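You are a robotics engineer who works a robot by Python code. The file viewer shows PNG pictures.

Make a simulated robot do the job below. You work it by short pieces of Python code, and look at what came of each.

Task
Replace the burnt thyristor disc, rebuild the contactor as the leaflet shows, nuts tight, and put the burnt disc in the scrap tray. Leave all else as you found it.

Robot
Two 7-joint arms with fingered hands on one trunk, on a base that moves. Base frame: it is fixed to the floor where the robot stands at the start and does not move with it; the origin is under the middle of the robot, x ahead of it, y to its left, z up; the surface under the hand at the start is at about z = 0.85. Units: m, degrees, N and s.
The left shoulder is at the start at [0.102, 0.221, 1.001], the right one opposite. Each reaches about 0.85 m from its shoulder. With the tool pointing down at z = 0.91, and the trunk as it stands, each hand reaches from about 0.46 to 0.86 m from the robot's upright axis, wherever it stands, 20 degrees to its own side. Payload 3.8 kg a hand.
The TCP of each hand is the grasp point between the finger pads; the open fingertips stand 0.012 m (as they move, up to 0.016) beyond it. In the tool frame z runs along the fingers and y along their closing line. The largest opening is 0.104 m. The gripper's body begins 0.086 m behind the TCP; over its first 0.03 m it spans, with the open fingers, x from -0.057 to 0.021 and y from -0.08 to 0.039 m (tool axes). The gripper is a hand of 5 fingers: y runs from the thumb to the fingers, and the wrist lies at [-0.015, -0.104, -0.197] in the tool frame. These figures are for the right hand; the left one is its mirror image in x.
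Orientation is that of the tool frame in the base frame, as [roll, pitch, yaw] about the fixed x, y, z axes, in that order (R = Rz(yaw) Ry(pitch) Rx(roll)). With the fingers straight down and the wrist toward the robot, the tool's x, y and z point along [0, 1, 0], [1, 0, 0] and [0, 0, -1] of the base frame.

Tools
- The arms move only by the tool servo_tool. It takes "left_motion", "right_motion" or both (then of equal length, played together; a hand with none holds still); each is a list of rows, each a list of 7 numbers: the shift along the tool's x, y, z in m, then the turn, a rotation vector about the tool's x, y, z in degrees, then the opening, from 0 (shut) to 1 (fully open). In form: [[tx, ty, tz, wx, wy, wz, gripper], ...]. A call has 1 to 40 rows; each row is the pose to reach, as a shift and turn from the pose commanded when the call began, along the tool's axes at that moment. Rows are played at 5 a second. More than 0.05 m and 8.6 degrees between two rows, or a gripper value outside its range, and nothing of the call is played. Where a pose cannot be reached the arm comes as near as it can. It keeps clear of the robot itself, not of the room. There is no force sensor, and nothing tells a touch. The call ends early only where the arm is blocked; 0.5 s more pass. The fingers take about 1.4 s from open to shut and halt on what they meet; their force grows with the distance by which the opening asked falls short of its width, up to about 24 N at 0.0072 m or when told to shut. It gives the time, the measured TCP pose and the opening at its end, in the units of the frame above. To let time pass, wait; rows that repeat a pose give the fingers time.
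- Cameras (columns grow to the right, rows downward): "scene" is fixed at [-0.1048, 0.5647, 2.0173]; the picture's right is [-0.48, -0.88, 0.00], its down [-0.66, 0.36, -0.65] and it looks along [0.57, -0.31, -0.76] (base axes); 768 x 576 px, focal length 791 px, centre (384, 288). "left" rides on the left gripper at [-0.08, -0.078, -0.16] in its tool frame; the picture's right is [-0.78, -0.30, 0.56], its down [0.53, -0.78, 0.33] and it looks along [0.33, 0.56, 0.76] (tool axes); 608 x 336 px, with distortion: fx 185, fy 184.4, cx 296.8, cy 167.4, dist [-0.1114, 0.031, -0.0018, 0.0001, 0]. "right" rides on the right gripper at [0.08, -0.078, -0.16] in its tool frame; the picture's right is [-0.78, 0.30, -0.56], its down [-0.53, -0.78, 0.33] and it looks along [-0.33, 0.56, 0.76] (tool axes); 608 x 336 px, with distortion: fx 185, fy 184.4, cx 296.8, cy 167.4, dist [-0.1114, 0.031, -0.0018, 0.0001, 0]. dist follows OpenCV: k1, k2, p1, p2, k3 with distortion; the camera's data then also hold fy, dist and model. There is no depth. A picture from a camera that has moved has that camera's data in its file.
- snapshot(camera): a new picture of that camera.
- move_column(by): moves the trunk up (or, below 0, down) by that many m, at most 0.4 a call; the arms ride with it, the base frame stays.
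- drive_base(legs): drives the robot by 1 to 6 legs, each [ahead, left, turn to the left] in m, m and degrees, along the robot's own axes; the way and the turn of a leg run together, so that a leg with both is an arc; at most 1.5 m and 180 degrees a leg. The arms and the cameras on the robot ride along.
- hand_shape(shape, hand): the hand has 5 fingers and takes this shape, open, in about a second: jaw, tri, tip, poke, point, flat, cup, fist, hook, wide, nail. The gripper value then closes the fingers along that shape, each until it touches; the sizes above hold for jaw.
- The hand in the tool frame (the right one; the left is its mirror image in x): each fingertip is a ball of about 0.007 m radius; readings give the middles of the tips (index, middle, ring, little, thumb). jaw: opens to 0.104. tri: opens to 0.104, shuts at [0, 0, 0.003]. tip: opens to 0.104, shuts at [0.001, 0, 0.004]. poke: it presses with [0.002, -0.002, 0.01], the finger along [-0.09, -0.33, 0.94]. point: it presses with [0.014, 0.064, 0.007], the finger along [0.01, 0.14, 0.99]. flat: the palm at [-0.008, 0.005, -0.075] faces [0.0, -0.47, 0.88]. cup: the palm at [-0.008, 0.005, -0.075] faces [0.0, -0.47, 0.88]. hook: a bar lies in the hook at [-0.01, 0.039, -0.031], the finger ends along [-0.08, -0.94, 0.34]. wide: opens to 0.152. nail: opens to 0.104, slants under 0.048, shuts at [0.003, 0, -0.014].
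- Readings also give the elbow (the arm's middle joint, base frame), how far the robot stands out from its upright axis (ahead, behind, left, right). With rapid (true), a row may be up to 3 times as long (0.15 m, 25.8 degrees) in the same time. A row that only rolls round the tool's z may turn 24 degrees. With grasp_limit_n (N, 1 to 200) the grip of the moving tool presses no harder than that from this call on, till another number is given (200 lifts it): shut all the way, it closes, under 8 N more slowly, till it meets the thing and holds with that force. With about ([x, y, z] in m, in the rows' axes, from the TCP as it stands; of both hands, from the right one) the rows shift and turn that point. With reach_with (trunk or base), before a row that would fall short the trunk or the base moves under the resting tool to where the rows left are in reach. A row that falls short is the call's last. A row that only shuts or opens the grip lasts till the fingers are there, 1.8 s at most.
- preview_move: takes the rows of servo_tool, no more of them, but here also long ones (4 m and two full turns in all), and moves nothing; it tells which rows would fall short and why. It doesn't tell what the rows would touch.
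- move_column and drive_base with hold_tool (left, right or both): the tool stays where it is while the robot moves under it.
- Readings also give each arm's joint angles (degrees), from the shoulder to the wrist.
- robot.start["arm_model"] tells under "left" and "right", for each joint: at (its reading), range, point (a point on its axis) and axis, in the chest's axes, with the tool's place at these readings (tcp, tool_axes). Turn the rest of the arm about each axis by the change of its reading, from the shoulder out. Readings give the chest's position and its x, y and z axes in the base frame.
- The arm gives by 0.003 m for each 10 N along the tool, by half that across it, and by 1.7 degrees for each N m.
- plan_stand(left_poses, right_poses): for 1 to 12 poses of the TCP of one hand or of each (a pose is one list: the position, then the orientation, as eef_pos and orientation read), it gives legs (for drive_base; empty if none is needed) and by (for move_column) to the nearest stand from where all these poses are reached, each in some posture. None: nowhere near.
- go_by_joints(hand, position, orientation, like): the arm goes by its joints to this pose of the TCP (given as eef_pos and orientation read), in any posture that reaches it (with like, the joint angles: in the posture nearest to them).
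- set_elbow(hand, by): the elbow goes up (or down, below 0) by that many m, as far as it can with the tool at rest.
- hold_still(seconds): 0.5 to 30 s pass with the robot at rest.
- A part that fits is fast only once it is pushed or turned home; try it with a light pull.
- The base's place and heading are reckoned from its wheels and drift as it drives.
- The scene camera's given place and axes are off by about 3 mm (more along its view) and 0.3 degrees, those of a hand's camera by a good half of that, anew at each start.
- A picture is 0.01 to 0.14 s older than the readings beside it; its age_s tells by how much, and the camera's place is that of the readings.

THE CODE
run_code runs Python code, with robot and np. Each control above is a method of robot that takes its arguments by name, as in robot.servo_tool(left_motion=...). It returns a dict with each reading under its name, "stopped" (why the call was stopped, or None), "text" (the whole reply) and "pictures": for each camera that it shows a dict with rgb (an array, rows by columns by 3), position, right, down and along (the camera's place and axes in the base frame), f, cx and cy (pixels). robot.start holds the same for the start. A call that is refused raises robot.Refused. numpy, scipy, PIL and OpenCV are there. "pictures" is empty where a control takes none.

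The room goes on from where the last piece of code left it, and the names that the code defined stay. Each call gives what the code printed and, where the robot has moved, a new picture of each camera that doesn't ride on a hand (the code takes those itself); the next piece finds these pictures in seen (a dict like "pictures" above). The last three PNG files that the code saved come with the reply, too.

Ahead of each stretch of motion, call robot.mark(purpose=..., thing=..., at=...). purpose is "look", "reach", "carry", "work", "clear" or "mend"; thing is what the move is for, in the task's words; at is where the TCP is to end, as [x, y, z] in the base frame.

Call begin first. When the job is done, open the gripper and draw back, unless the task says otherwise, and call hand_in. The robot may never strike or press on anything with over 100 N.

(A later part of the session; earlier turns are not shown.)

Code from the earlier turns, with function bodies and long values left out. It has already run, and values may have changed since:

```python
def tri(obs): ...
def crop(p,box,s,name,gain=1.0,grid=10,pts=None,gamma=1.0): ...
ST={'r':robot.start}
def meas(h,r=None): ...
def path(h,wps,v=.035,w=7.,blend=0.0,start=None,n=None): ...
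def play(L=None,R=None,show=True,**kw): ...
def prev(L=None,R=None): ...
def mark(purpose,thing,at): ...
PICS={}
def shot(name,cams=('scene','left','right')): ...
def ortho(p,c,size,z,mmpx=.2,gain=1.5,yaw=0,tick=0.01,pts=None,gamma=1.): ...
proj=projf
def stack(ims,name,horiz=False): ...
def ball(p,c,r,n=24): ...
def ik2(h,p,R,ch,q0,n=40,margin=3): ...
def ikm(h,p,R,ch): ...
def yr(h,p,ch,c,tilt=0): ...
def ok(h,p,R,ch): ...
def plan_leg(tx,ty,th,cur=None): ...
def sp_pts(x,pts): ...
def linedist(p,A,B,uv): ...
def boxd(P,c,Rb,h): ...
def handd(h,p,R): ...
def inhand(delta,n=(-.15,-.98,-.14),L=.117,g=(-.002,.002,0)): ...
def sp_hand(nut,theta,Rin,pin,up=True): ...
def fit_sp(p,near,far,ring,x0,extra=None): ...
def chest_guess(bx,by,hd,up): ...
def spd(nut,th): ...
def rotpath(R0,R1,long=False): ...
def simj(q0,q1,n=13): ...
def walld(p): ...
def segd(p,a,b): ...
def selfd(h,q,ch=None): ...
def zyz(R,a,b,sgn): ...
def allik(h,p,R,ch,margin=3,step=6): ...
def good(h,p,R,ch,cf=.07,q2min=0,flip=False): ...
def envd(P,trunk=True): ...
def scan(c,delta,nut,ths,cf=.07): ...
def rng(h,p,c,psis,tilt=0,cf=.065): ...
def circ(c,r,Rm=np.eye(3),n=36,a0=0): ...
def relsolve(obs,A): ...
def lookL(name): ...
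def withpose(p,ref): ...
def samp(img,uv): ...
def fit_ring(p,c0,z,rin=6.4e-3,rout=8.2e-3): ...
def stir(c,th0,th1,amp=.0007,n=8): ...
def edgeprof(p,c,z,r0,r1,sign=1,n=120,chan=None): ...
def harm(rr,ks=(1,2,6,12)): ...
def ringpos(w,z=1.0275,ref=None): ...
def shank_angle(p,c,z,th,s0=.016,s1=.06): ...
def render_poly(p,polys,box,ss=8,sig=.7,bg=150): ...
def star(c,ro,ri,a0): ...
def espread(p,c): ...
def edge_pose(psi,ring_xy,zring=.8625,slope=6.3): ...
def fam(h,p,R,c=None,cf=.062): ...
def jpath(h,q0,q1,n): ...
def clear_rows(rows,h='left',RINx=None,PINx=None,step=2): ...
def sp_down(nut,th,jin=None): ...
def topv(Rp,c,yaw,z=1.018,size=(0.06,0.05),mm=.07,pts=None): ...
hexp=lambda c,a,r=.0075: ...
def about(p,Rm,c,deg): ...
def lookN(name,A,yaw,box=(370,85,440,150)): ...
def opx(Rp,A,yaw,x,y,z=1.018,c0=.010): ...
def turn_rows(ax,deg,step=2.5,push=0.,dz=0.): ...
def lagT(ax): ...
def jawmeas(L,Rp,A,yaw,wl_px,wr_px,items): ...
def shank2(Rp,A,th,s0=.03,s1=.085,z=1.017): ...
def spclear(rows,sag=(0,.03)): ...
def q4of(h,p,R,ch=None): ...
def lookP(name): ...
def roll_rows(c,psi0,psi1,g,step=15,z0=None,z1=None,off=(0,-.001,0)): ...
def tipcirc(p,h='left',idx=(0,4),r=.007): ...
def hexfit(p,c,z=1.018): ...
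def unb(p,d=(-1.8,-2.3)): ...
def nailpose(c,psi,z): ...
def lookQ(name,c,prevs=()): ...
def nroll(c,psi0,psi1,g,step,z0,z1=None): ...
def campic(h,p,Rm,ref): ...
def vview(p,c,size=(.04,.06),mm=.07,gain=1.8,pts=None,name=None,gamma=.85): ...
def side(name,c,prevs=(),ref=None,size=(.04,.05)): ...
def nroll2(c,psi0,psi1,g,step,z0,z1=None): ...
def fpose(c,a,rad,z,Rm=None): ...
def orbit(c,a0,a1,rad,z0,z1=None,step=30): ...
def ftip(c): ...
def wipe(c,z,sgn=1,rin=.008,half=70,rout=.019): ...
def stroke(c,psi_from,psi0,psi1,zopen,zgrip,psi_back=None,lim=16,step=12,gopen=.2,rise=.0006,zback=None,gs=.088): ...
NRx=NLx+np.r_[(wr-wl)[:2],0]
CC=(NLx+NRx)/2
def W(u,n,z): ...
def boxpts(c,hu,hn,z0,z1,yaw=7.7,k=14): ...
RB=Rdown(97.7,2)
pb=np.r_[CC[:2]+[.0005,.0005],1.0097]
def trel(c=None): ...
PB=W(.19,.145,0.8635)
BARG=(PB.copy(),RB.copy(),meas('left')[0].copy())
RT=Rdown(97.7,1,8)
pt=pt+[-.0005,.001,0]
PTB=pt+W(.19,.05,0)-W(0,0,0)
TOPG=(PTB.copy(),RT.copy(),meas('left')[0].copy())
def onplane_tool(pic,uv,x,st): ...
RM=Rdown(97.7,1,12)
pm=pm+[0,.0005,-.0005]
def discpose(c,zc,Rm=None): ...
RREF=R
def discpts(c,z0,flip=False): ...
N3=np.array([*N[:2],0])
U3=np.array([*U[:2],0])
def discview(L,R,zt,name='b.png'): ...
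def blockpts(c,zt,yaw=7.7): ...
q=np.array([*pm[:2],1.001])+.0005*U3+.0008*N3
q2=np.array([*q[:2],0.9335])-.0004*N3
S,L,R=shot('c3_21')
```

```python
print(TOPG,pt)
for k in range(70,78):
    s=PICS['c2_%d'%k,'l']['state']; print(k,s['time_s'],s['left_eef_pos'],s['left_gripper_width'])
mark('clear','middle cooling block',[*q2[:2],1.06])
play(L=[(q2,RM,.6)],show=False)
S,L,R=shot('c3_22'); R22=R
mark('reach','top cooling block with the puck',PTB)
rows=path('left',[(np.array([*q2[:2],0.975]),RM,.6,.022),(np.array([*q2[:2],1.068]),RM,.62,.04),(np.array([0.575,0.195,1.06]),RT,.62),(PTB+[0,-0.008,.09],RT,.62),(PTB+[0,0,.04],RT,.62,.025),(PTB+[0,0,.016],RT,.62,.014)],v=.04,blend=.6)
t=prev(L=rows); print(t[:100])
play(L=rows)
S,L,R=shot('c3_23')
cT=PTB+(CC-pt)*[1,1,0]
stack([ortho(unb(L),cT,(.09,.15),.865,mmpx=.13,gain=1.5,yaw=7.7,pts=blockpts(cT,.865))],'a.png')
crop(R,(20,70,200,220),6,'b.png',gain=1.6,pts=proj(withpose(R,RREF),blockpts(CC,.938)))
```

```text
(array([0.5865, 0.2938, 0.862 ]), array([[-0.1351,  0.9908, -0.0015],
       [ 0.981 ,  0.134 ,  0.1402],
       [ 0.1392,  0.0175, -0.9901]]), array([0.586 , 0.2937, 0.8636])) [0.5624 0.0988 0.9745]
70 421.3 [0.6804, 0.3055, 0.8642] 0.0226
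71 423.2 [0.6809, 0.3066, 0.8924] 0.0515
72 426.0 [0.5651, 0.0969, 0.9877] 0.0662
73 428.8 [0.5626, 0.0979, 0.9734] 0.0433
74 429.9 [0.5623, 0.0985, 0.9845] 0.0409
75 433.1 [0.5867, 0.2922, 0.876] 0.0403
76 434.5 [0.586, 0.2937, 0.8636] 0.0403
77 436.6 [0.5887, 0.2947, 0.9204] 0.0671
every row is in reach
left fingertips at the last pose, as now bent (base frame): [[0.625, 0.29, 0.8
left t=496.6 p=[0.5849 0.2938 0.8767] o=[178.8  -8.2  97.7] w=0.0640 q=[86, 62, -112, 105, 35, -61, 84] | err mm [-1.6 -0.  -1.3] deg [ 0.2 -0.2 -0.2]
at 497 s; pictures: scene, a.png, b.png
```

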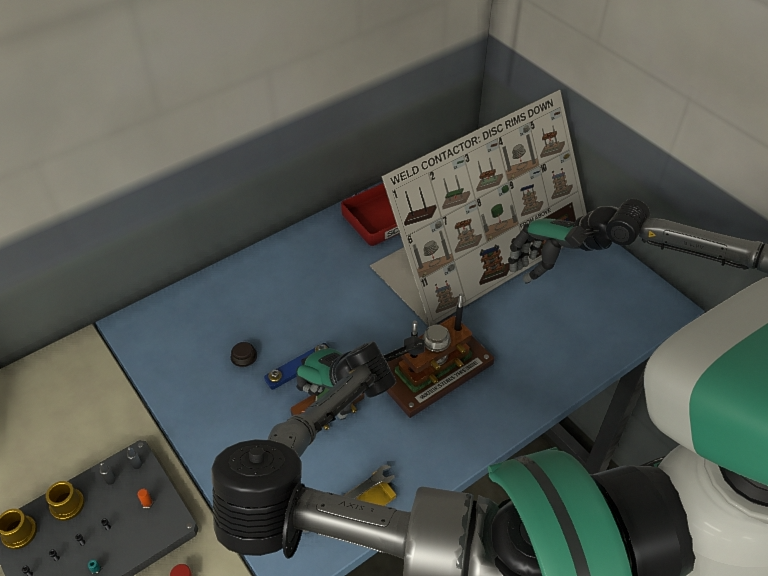

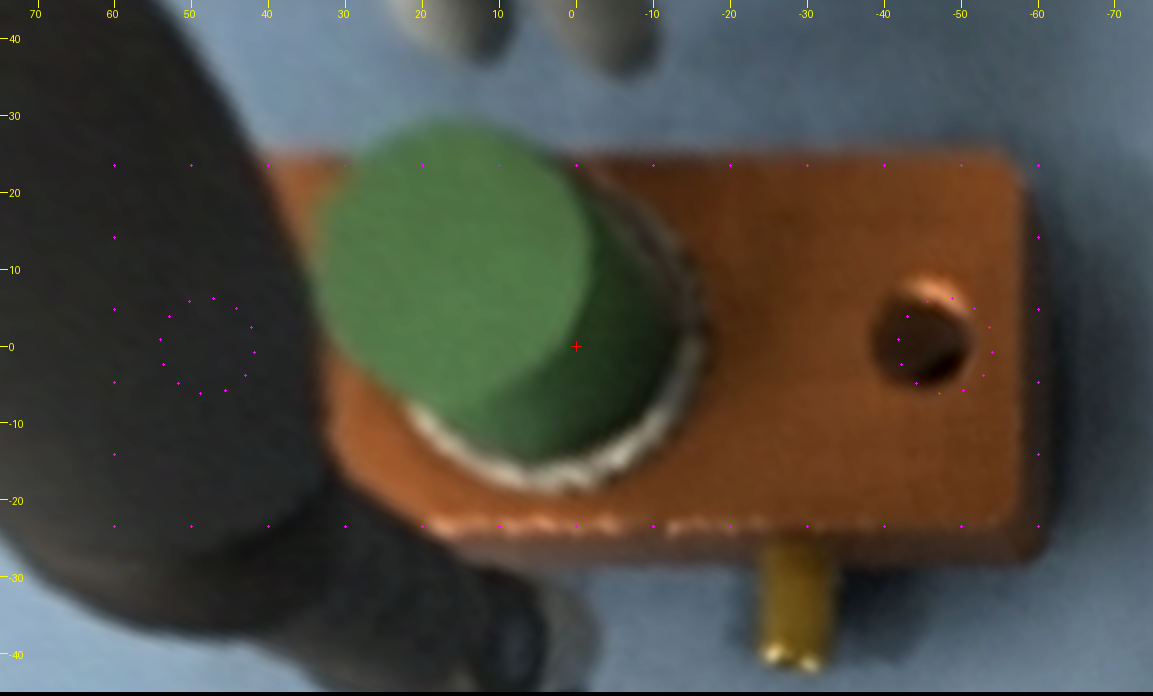

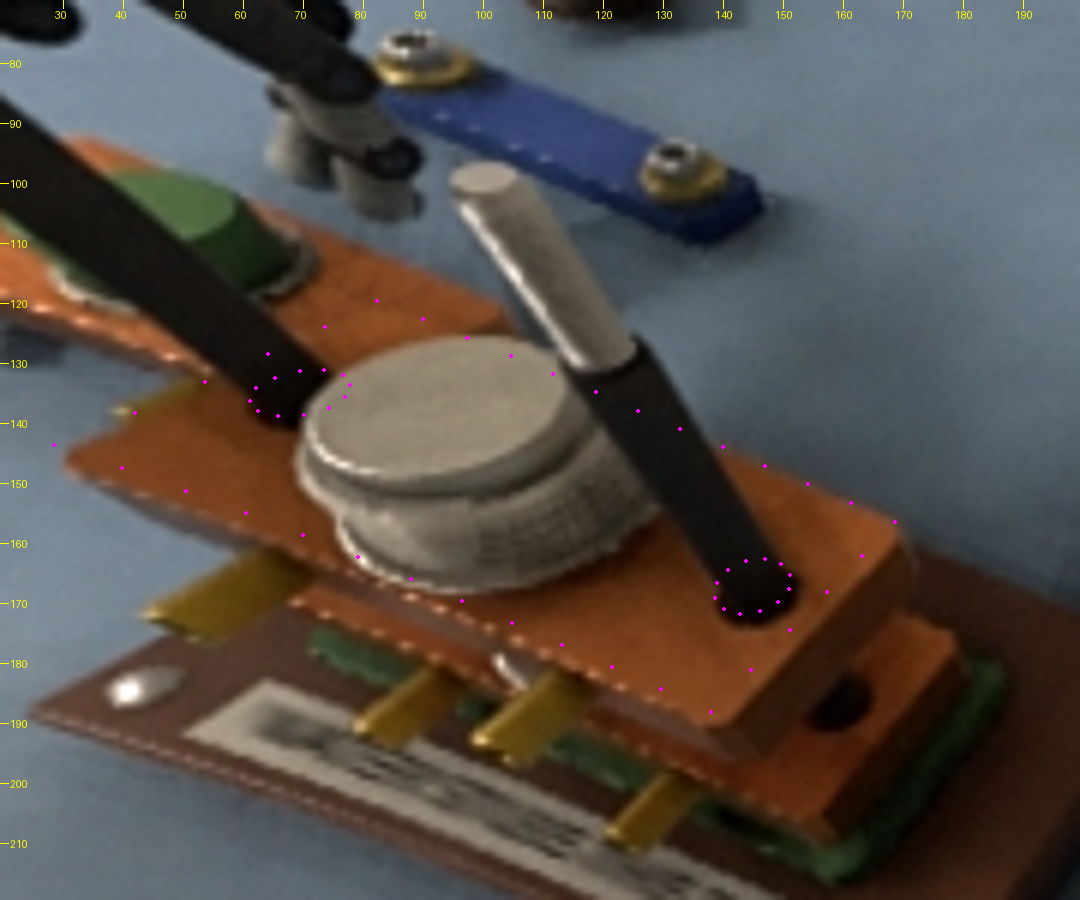

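```python
pg=PTB+.002*U3+.0004*N3+[0,0,-.0003]
play(L=path('left',[(pg,RT,.6)],v=.009))
S,L,R=shot('c3_24')
stack([crop(PICS['c2_73','l'],(270,140,370,235),7,None,gain=1.6),crop(L,(270,140,370,235),7,None,gain=1.6)],'a.png',True)
stack([crop(PICS['c2_74','l'],(270,140,370,235),7,None,gain=1.6),crop(PICS['c2_75','l'],(270,140,370,235),7,None,gain=1.6)],'b.png',True)
```

```text
left t=497.4 p=[0.5857 0.2948 0.8626] o=[178.8  -8.1  97.8] w=0.0624 q=[84, 62, -112, 103, 33, -60, 85] | err mm [-0.9 -1.   0.9] deg [ 0.1 -0.2 -0.1]
at 497 s; pictures: scene, a.png, b.png
```

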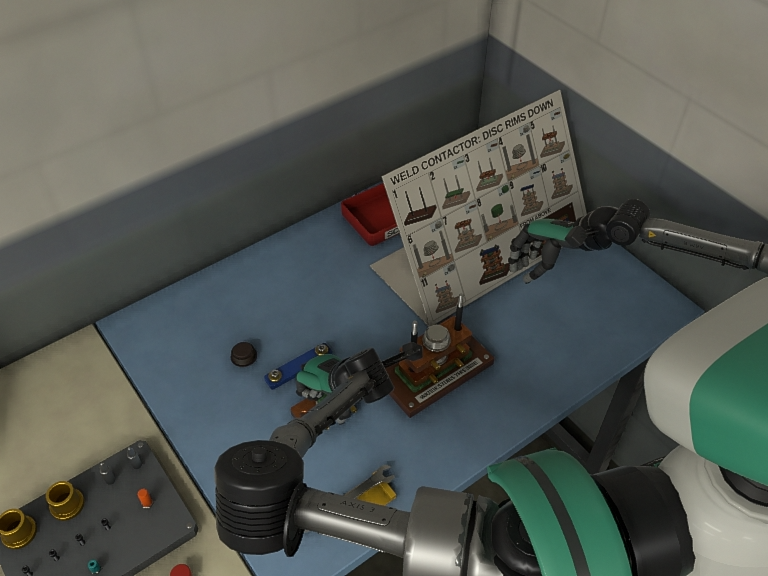

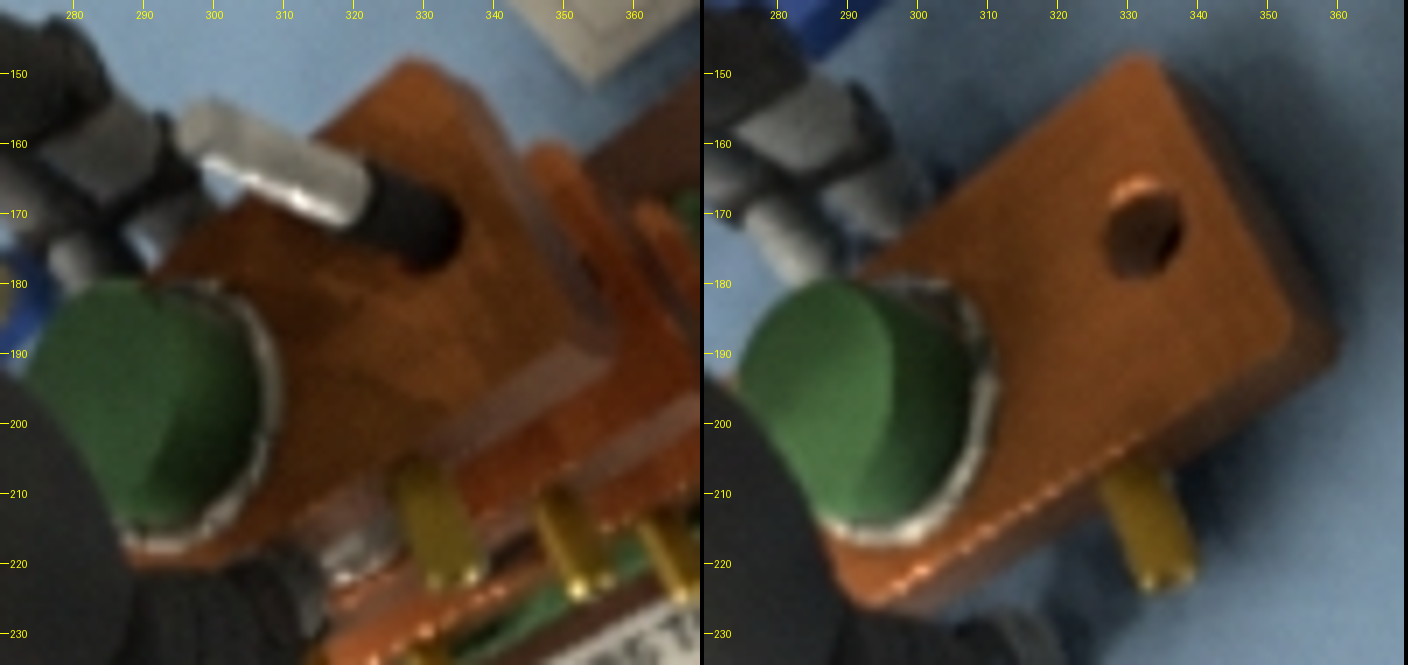

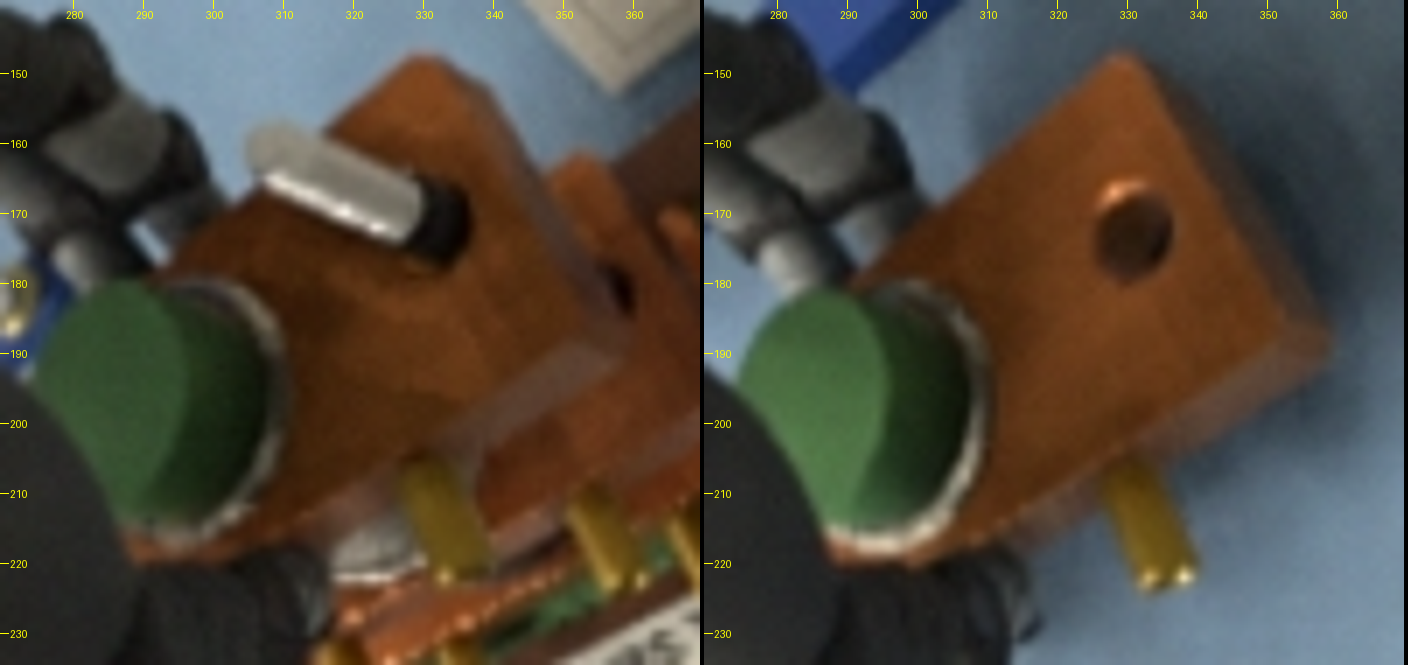

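```python
pg2=pg-.0005*U3+[0,0,-.001]
play(L=[(pg2,RT,.56),(pg2,RT,0.)],grasp_limit_n=200)
S,La,R=shot('c3_25'); print(np.array(ST['r']['left_fingertips']).round(4).tolist())
mark('carry','top cooling block with the puck',pt)
ph=np.array([*pt[:2],1.046])
rows=path('left',[(pg2+[0,0,.03],RT,0.,.02),(pg2+[0,-.012,.12],RT,0.),(np.array([0.577,0.235,1.058]),RT,0.),(np.array([*pt[:2],1.06]),RT,0.),(ph,RT,0.,.01)],v=.036,blend=.7)
t=prev(L=rows); print(t[:100])
play(L=rows)
S,L,R=shot('c3_26'); print(np.array(ST['r']['left_fingertips']).round(4).tolist())
stack([crop(La,(270,140,370,235),7,None,gain=1.6),crop(L,(270,140,370,235),7,None,gain=1.6)],'a.png',True)
crop(R,(0,0,160,150),7,'b.png',gain=1.6)
Lu=unb(L);zt=meas('left')[0][2]+.003
stack([ortho(Lu,CC,(.09,.15),zt,mmpx=.16,gain=1.5,yaw=7.7,pts=blockpts(CC,zt)),ortho(unb(PICS['c2_74','l']),CC,(.09,.15),.9875,mmpx=.16,gain=1.5,yaw=7.7,pts=blockpts(CC,.9875))],'c.png')
```

```text
left t=498.5 p=[0.5862 0.2943 0.8626] o=[178.8  -8.1  97.8] w=0.0427 q=[84, 61, -112, 103, 33, -60, 85] | err mm [-0.5 -1.   1.9] deg [ 0.1 -0.2 -0.1]
[[-0.0085, 0.03, 0.0039], [0.0086, 0.0308, 0.0031], [0.0238, -0.0071, -0.0623], [0.0358, -0.0066, -0.0669], [0.0003, -0.029, 0.003]]
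every row is in reach
left fingertips at the last pose, as now bent (base frame): [[0.592, 0.095, 1.
left t=501.7 p=[0.5636 0.0993 1.047 ] o=[179.   -8.2  97.7] w=0.0412 q=[101, 37, -100, 106, 56, -90, 88] | err mm [1.2 0.5 1. ] deg [ 0.2  0.  -0.1]
[[-0.0091, 0.0297, 0.004], [0.0087, 0.0298, 0.0046], [0.0246, -0.005, -0.0645], [0.0372, -0.0053, -0.0704], [-0.0008, -0.0295, 0.0034]]
at 502 s; pictures: scene, a.png, b.png, c.png
```

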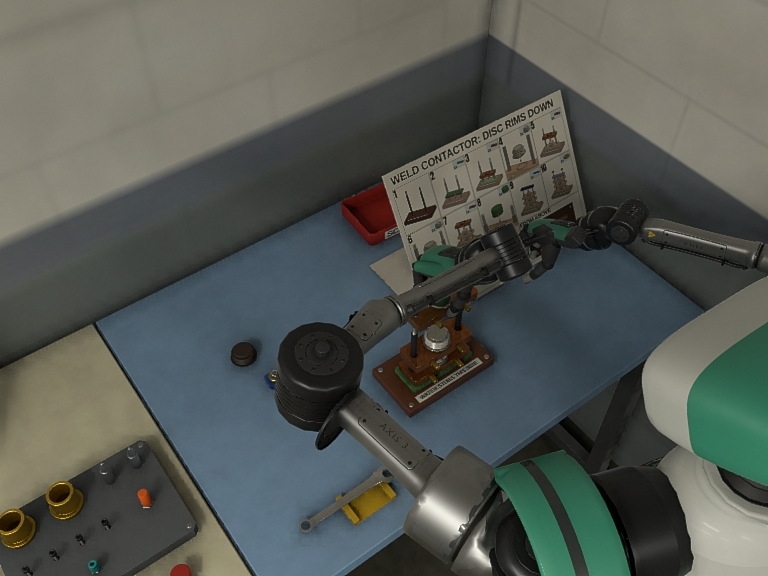

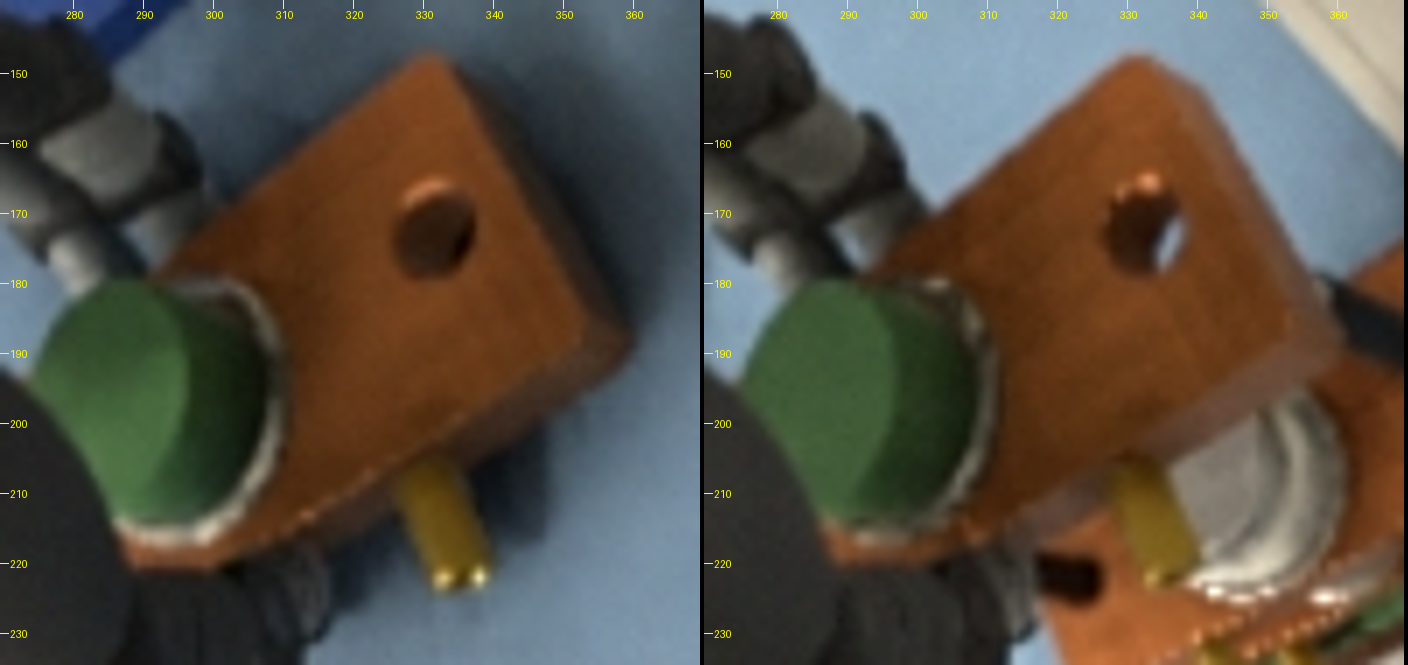

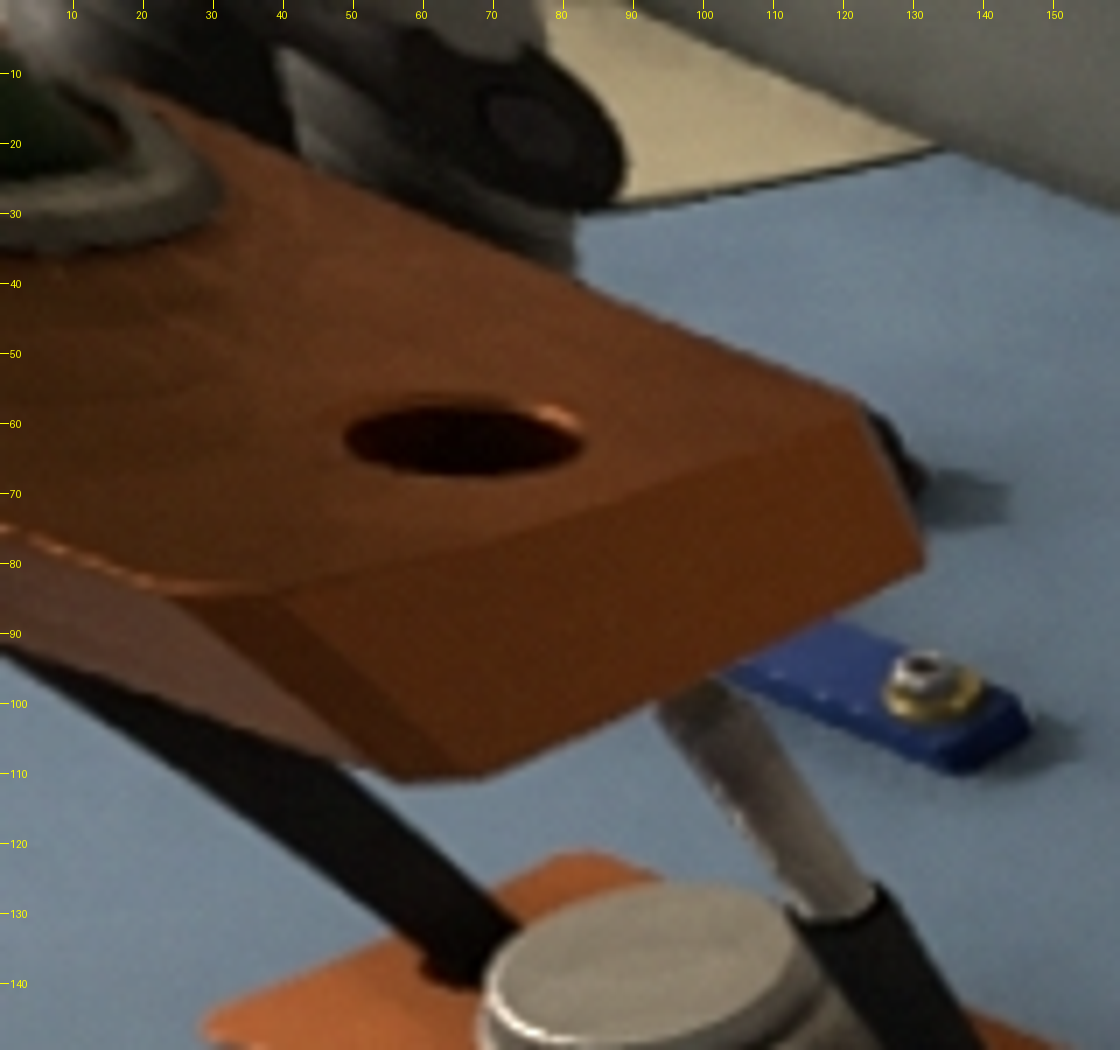

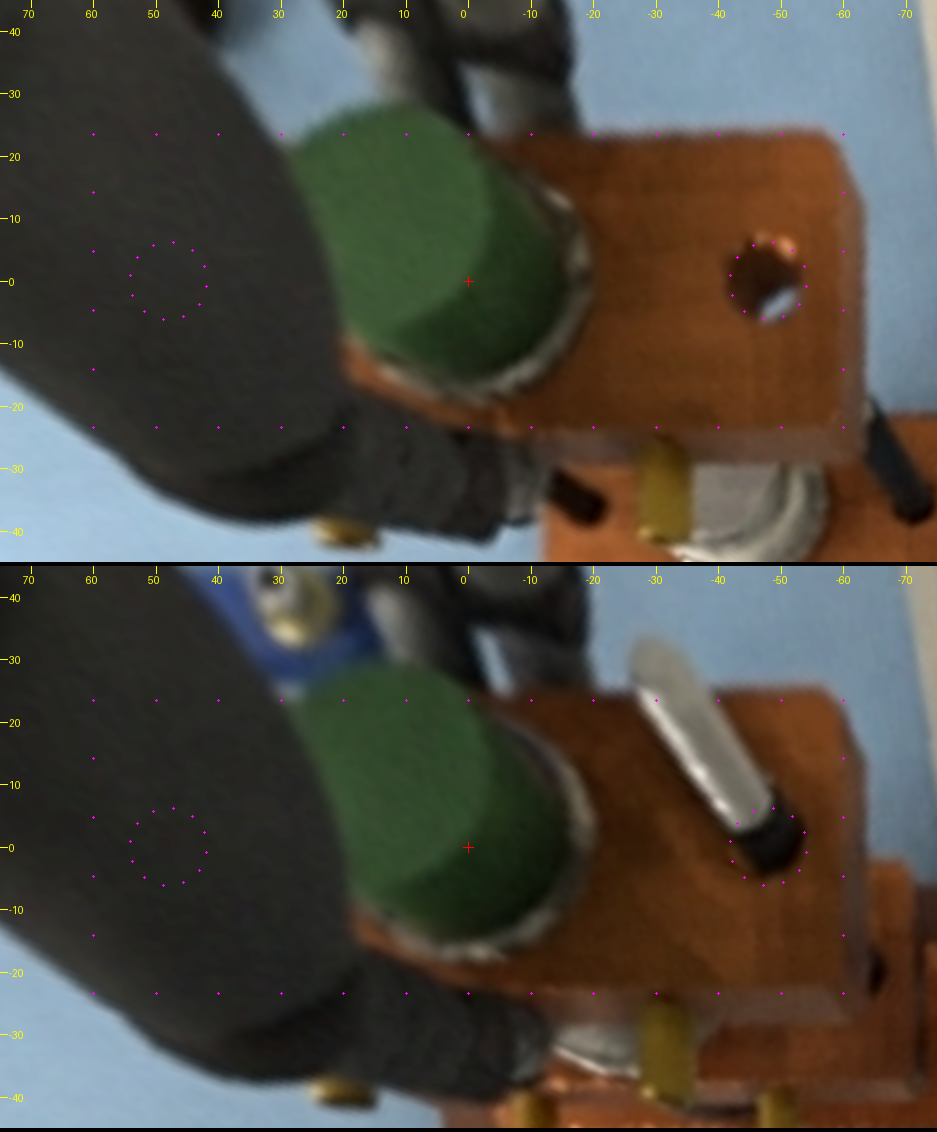

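```python
Rr=withpose(R,RREF)
X,e=tri([(Rr,(66,62.3)),(Lu,(332.3,172.3))]); print(X,e,(X-NRx)@U3*1e3,(X-NRx)@N3*1e3)
q=np.array([*pt[:2],1.001])+.0003*N3-.0003*U3
play(L=path('left',[(q+[0,0,.012],RT,0.,.009),(q,RT,0.,.005)],blend=.3))
S,L,R=shot('c3_27')
stack([crop(PICS['c3_26','l'],(270,140,370,235),7,None,gain=1.6),crop(L,(270,140,370,235),7,None,gain=1.6)],'a.png',True)
crop(R,(20,40,180,190),6,'b.png',gain=1.6)
```

```text
[0.5687 0.0517 1.0498] [array([ 1.02, -0.73]), array([0.32, 0.68])] 1.0831331069595094 -0.5915057729683304
left t=503.7 p=[0.562  0.0981 1.0008] o=[179.   -8.2  97.9] w=0.0414 q=[96, 36, -103, 105, 52, -86, 91] | err mm [-0.7 -0.5 -0.2] deg [0.2 0.  0.1]
at 504 s; pictures: scene, a.png, b.png
```

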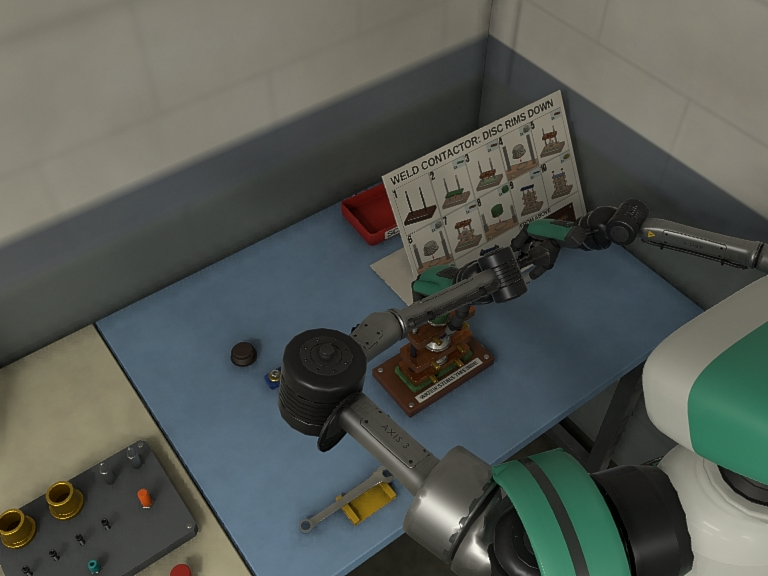

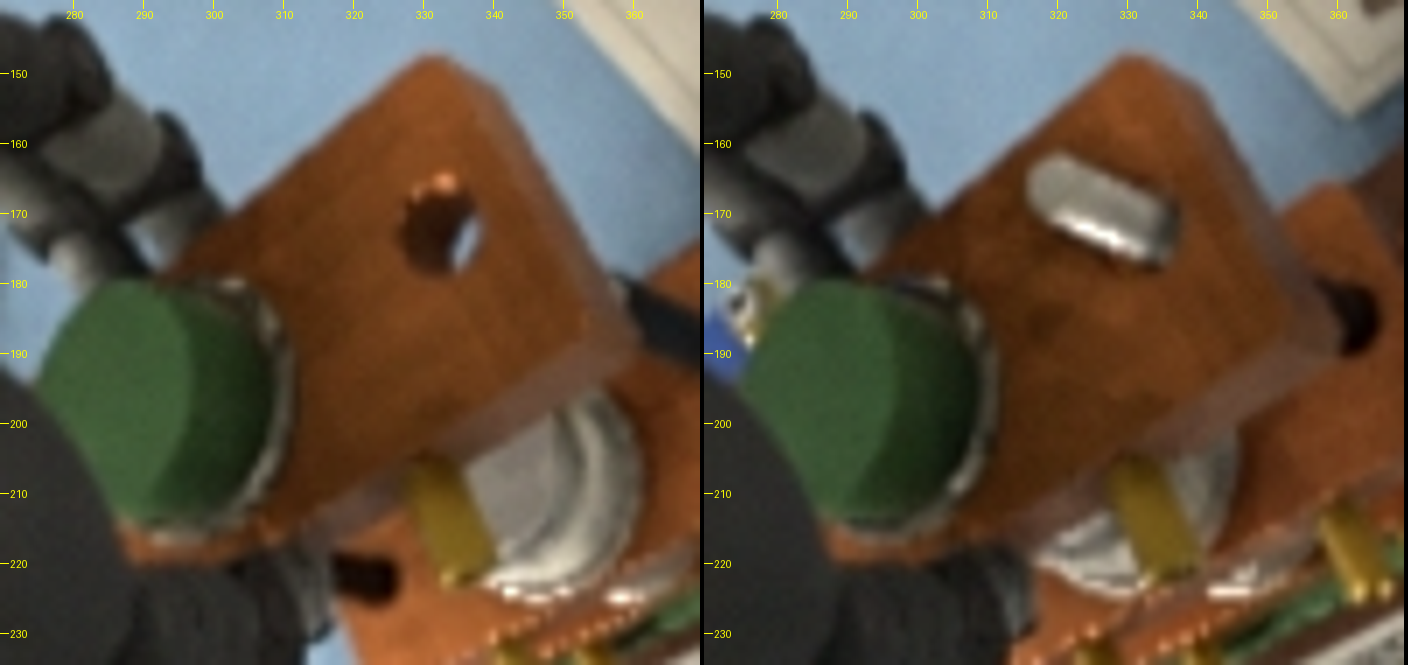

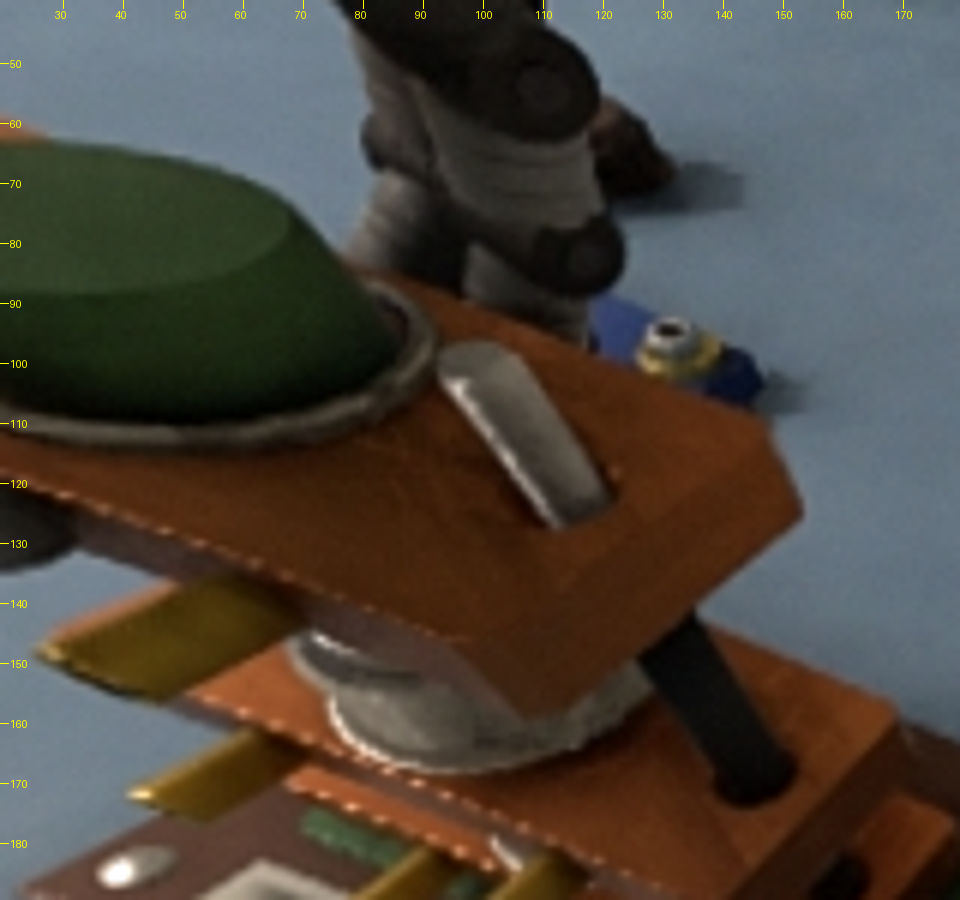

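```python
q2=np.array([*q[:2],0.9742])
play(L=path('left',[(q2+[0,0,.008],RT,0.,.011),(q2,RT,0.,.005)],blend=.4))
S,L,R=shot('c3_28')
stack([crop(PICS['c2_73','l'],(270,140,370,235),7,None,gain=1.6),crop(L,(270,140,370,235),7,None,gain=1.6)],'a.png',True)
crop(R,(20,70,200,220),6,'b.png',gain=1.6,pts=proj(withpose(R,RREF),blockpts(CC,.978)))
```

```text
left t=505.0 p=[0.5634 0.0979 0.9767] o=[178.9  -8.2  97.9] w=0.0408 q=[94, 36, -104, 104, 49, -85, 92] | err mm [ 0.7 -0.7  2.5] deg [ 0.2 -0.1  0. ]
at 505 s; pictures: scene, a.png, b.png
```

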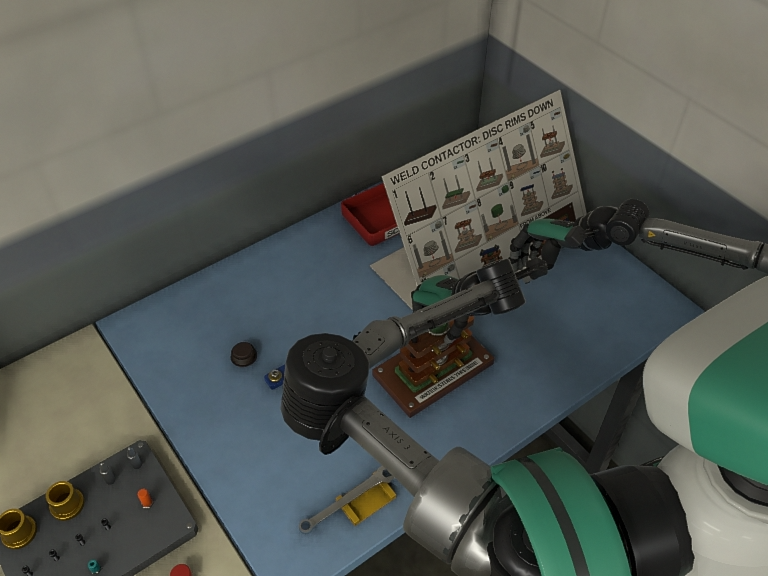

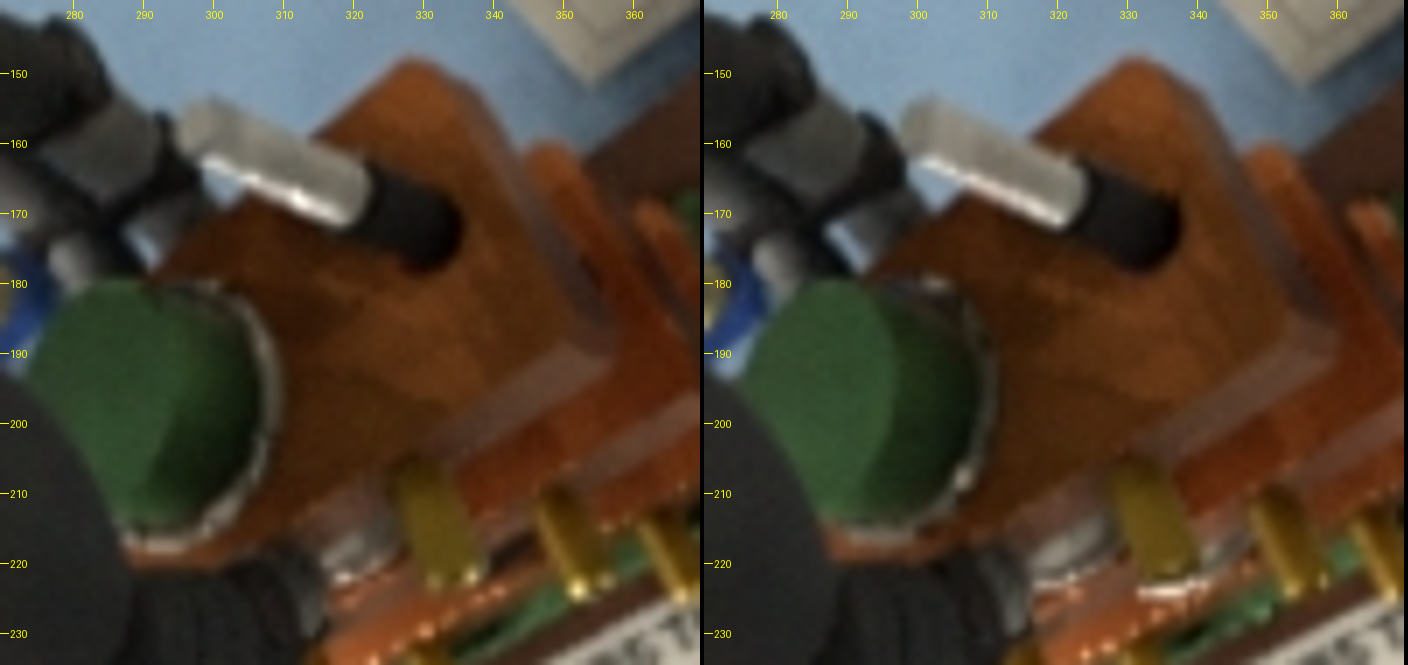

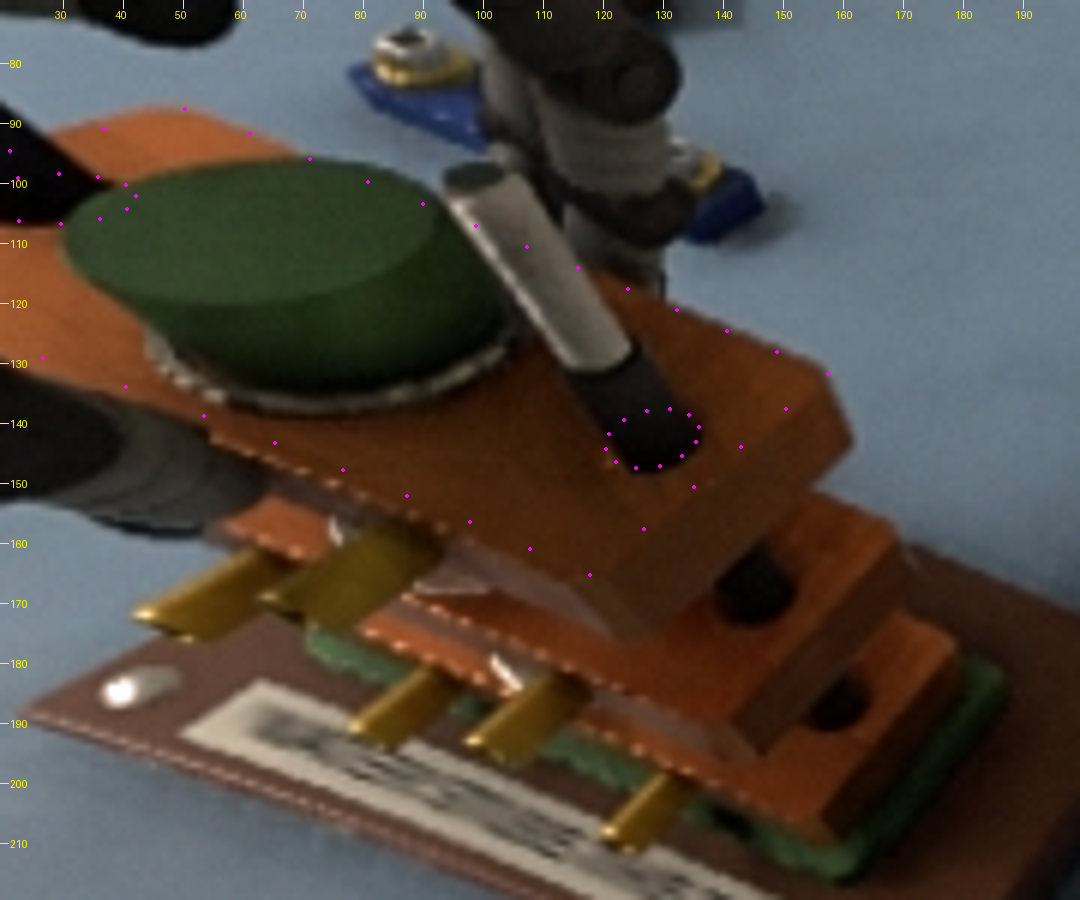

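```python
print(BARG,pb)
for k in range(62,72):
    if ('c2_%d'%k,'l') in PICS:
        s=PICS['c2_%d'%k,'l']['state']; print(k,s['time_s'],s['left_eef_pos'],s['left_gripper_width'],PICS['c2_%d'%k,'r']['position'])
q3=q2+[0,0,.0015]
mark('clear','top cooling block',[*q2[:2],1.06])
play(L=[(q3,RT,.6)],show=False)
mark('reach','clamp bar with washers and nuts',PB)
rows=path('left',[(np.array([*q2[:2],1.01]),RT,.6,.022),(np.array([*q2[:2],1.062]),RT,.6,.04),(np.array([0.61,0.185,1.05]),RB,.5),(PB+[-.003,-0.008,.09],RB,.45),(PB+[0,0,.03],RB,.42,.025)],v=.04,blend=.6)
t=prev(L=rows); print(t[:100])
play(L=rows)
S,L,R=shot('c3_29')
cB=PB+(CC-pb)*[1,1,0]
stack([ortho(unb(L),cB,(.06,.15),.866,mmpx=.11,gain=1.5,yaw=7.7)],'a.png')
crop(R,(20,70,200,220),6,'b.png',gain=1.6,pts=proj(withpose(R,RREF),blockpts(CC,.978)))
```

```text
(array([0.6811, 0.3061, 0.8635]), array([[-0.134 ,  0.9904,  0.0346],
       [ 0.991 ,  0.1339,  0.0047],
       [ 0.    ,  0.0349, -0.9994]]), array([0.6804, 0.3055, 0.8642])) [0.5634 0.0989 1.0097]
62 396.1 [0.5696, 0.0544, 1.0114] 0.0099 [ 0.524  -0.1693  1.1279]
63 404.5 [0.5712, 0.054, 1.0092] 0.0095 [ 0.5237 -0.1693  1.128 ]
64 405.2 [0.5689, 0.0538, 1.012] 0.0098 [ 0.5237 -0.1692  1.1282]
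65 409.5 [0.5629, 0.098, 1.0444] 0.0987 [ 0.5237 -0.1695  1.1283]
66 413.0 [0.5633, 0.0989, 1.0102] 0.0235 [ 0.5238 -0.1695  1.1282]
67 414.7 [0.5631, 0.1003, 1.0165] 0.0229 [ 0.5153 -0.0872  1.1274]
68 415.9 [0.5631, 0.0986, 1.0246] 0.0229 [ 0.5153 -0.0874  1.1274]
69 420.2 [0.6789, 0.3077, 0.8727] 0.0224 [ 0.5145 -0.0872  1.1261]
70 421.3 [0.6804, 0.3055, 0.8642] 0.0226 [ 0.514  -0.087   1.1279]
71 423.2 [0.6809, 0.3066, 0.8924] 0.0515 [ 0.514  -0.0869  1.1279]
every row is in reach
left fingertips at the last pose, as now bent (base frame): [[0.714, 0.301, 0.
left t=508.6 p=[0.6799 0.3066 0.8909] o=[178.1   0.   97.7] w=0.0436 q=[84, 57, -106, 84, 47, -46, 71] | err mm [-1.2  0.5 -2.6] deg [-0.   0.1  0. ]
at 509 s; pictures: scene, a.png, b.png
```

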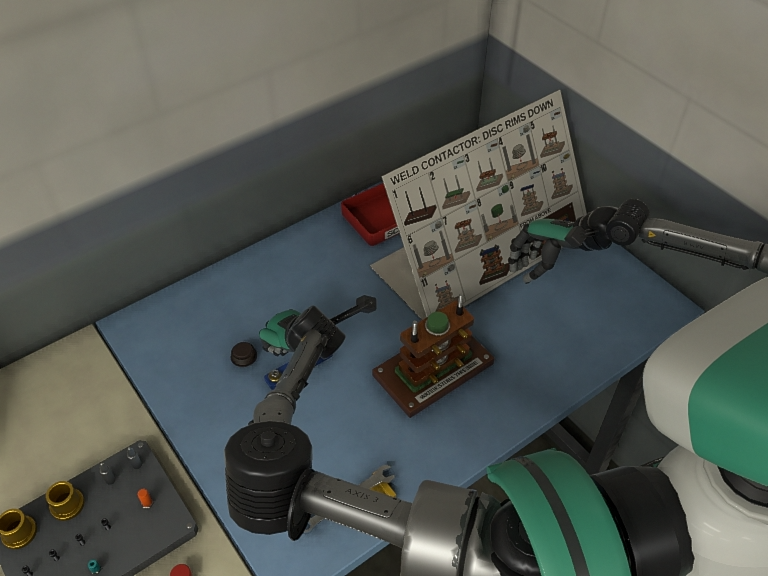

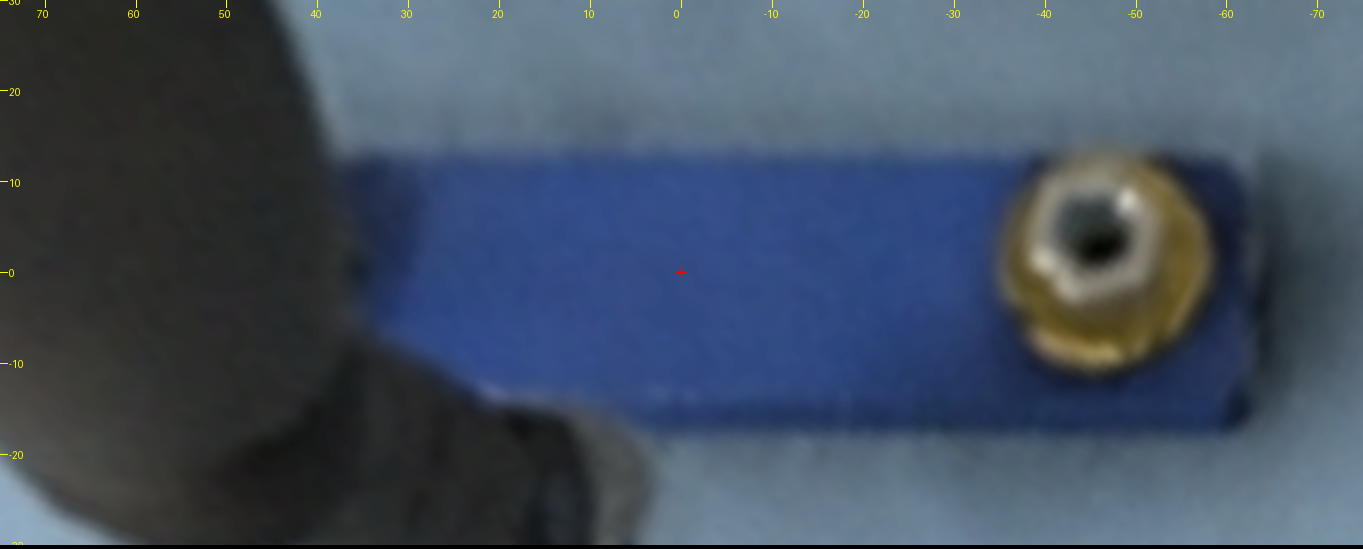

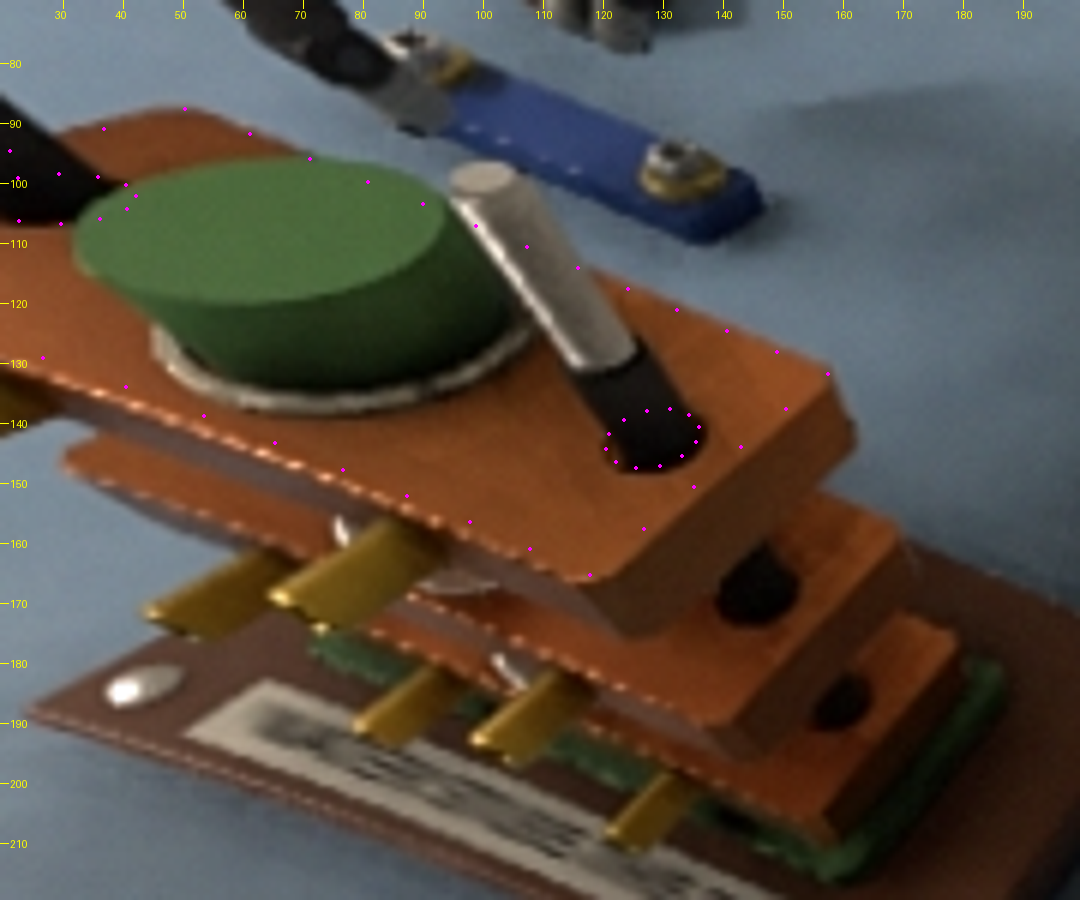

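```python
ims=[]
for nm,s in (('c3_6',1),('c3_8',1),('c3_29',-1)):
    P=unb(PICS[nm,'l']); c=cB+s*.048*U3
    row=[ortho(P,c,(.04,.04),z,mmpx=.1,gain=1.5,yaw=7.7,tick=.005) for z in (.8635,.8665,.873)]
    ims.append(stack(row,None,True))
stack(ims,'a.png')
```

```text
at 509 s; pictures: a.png
```

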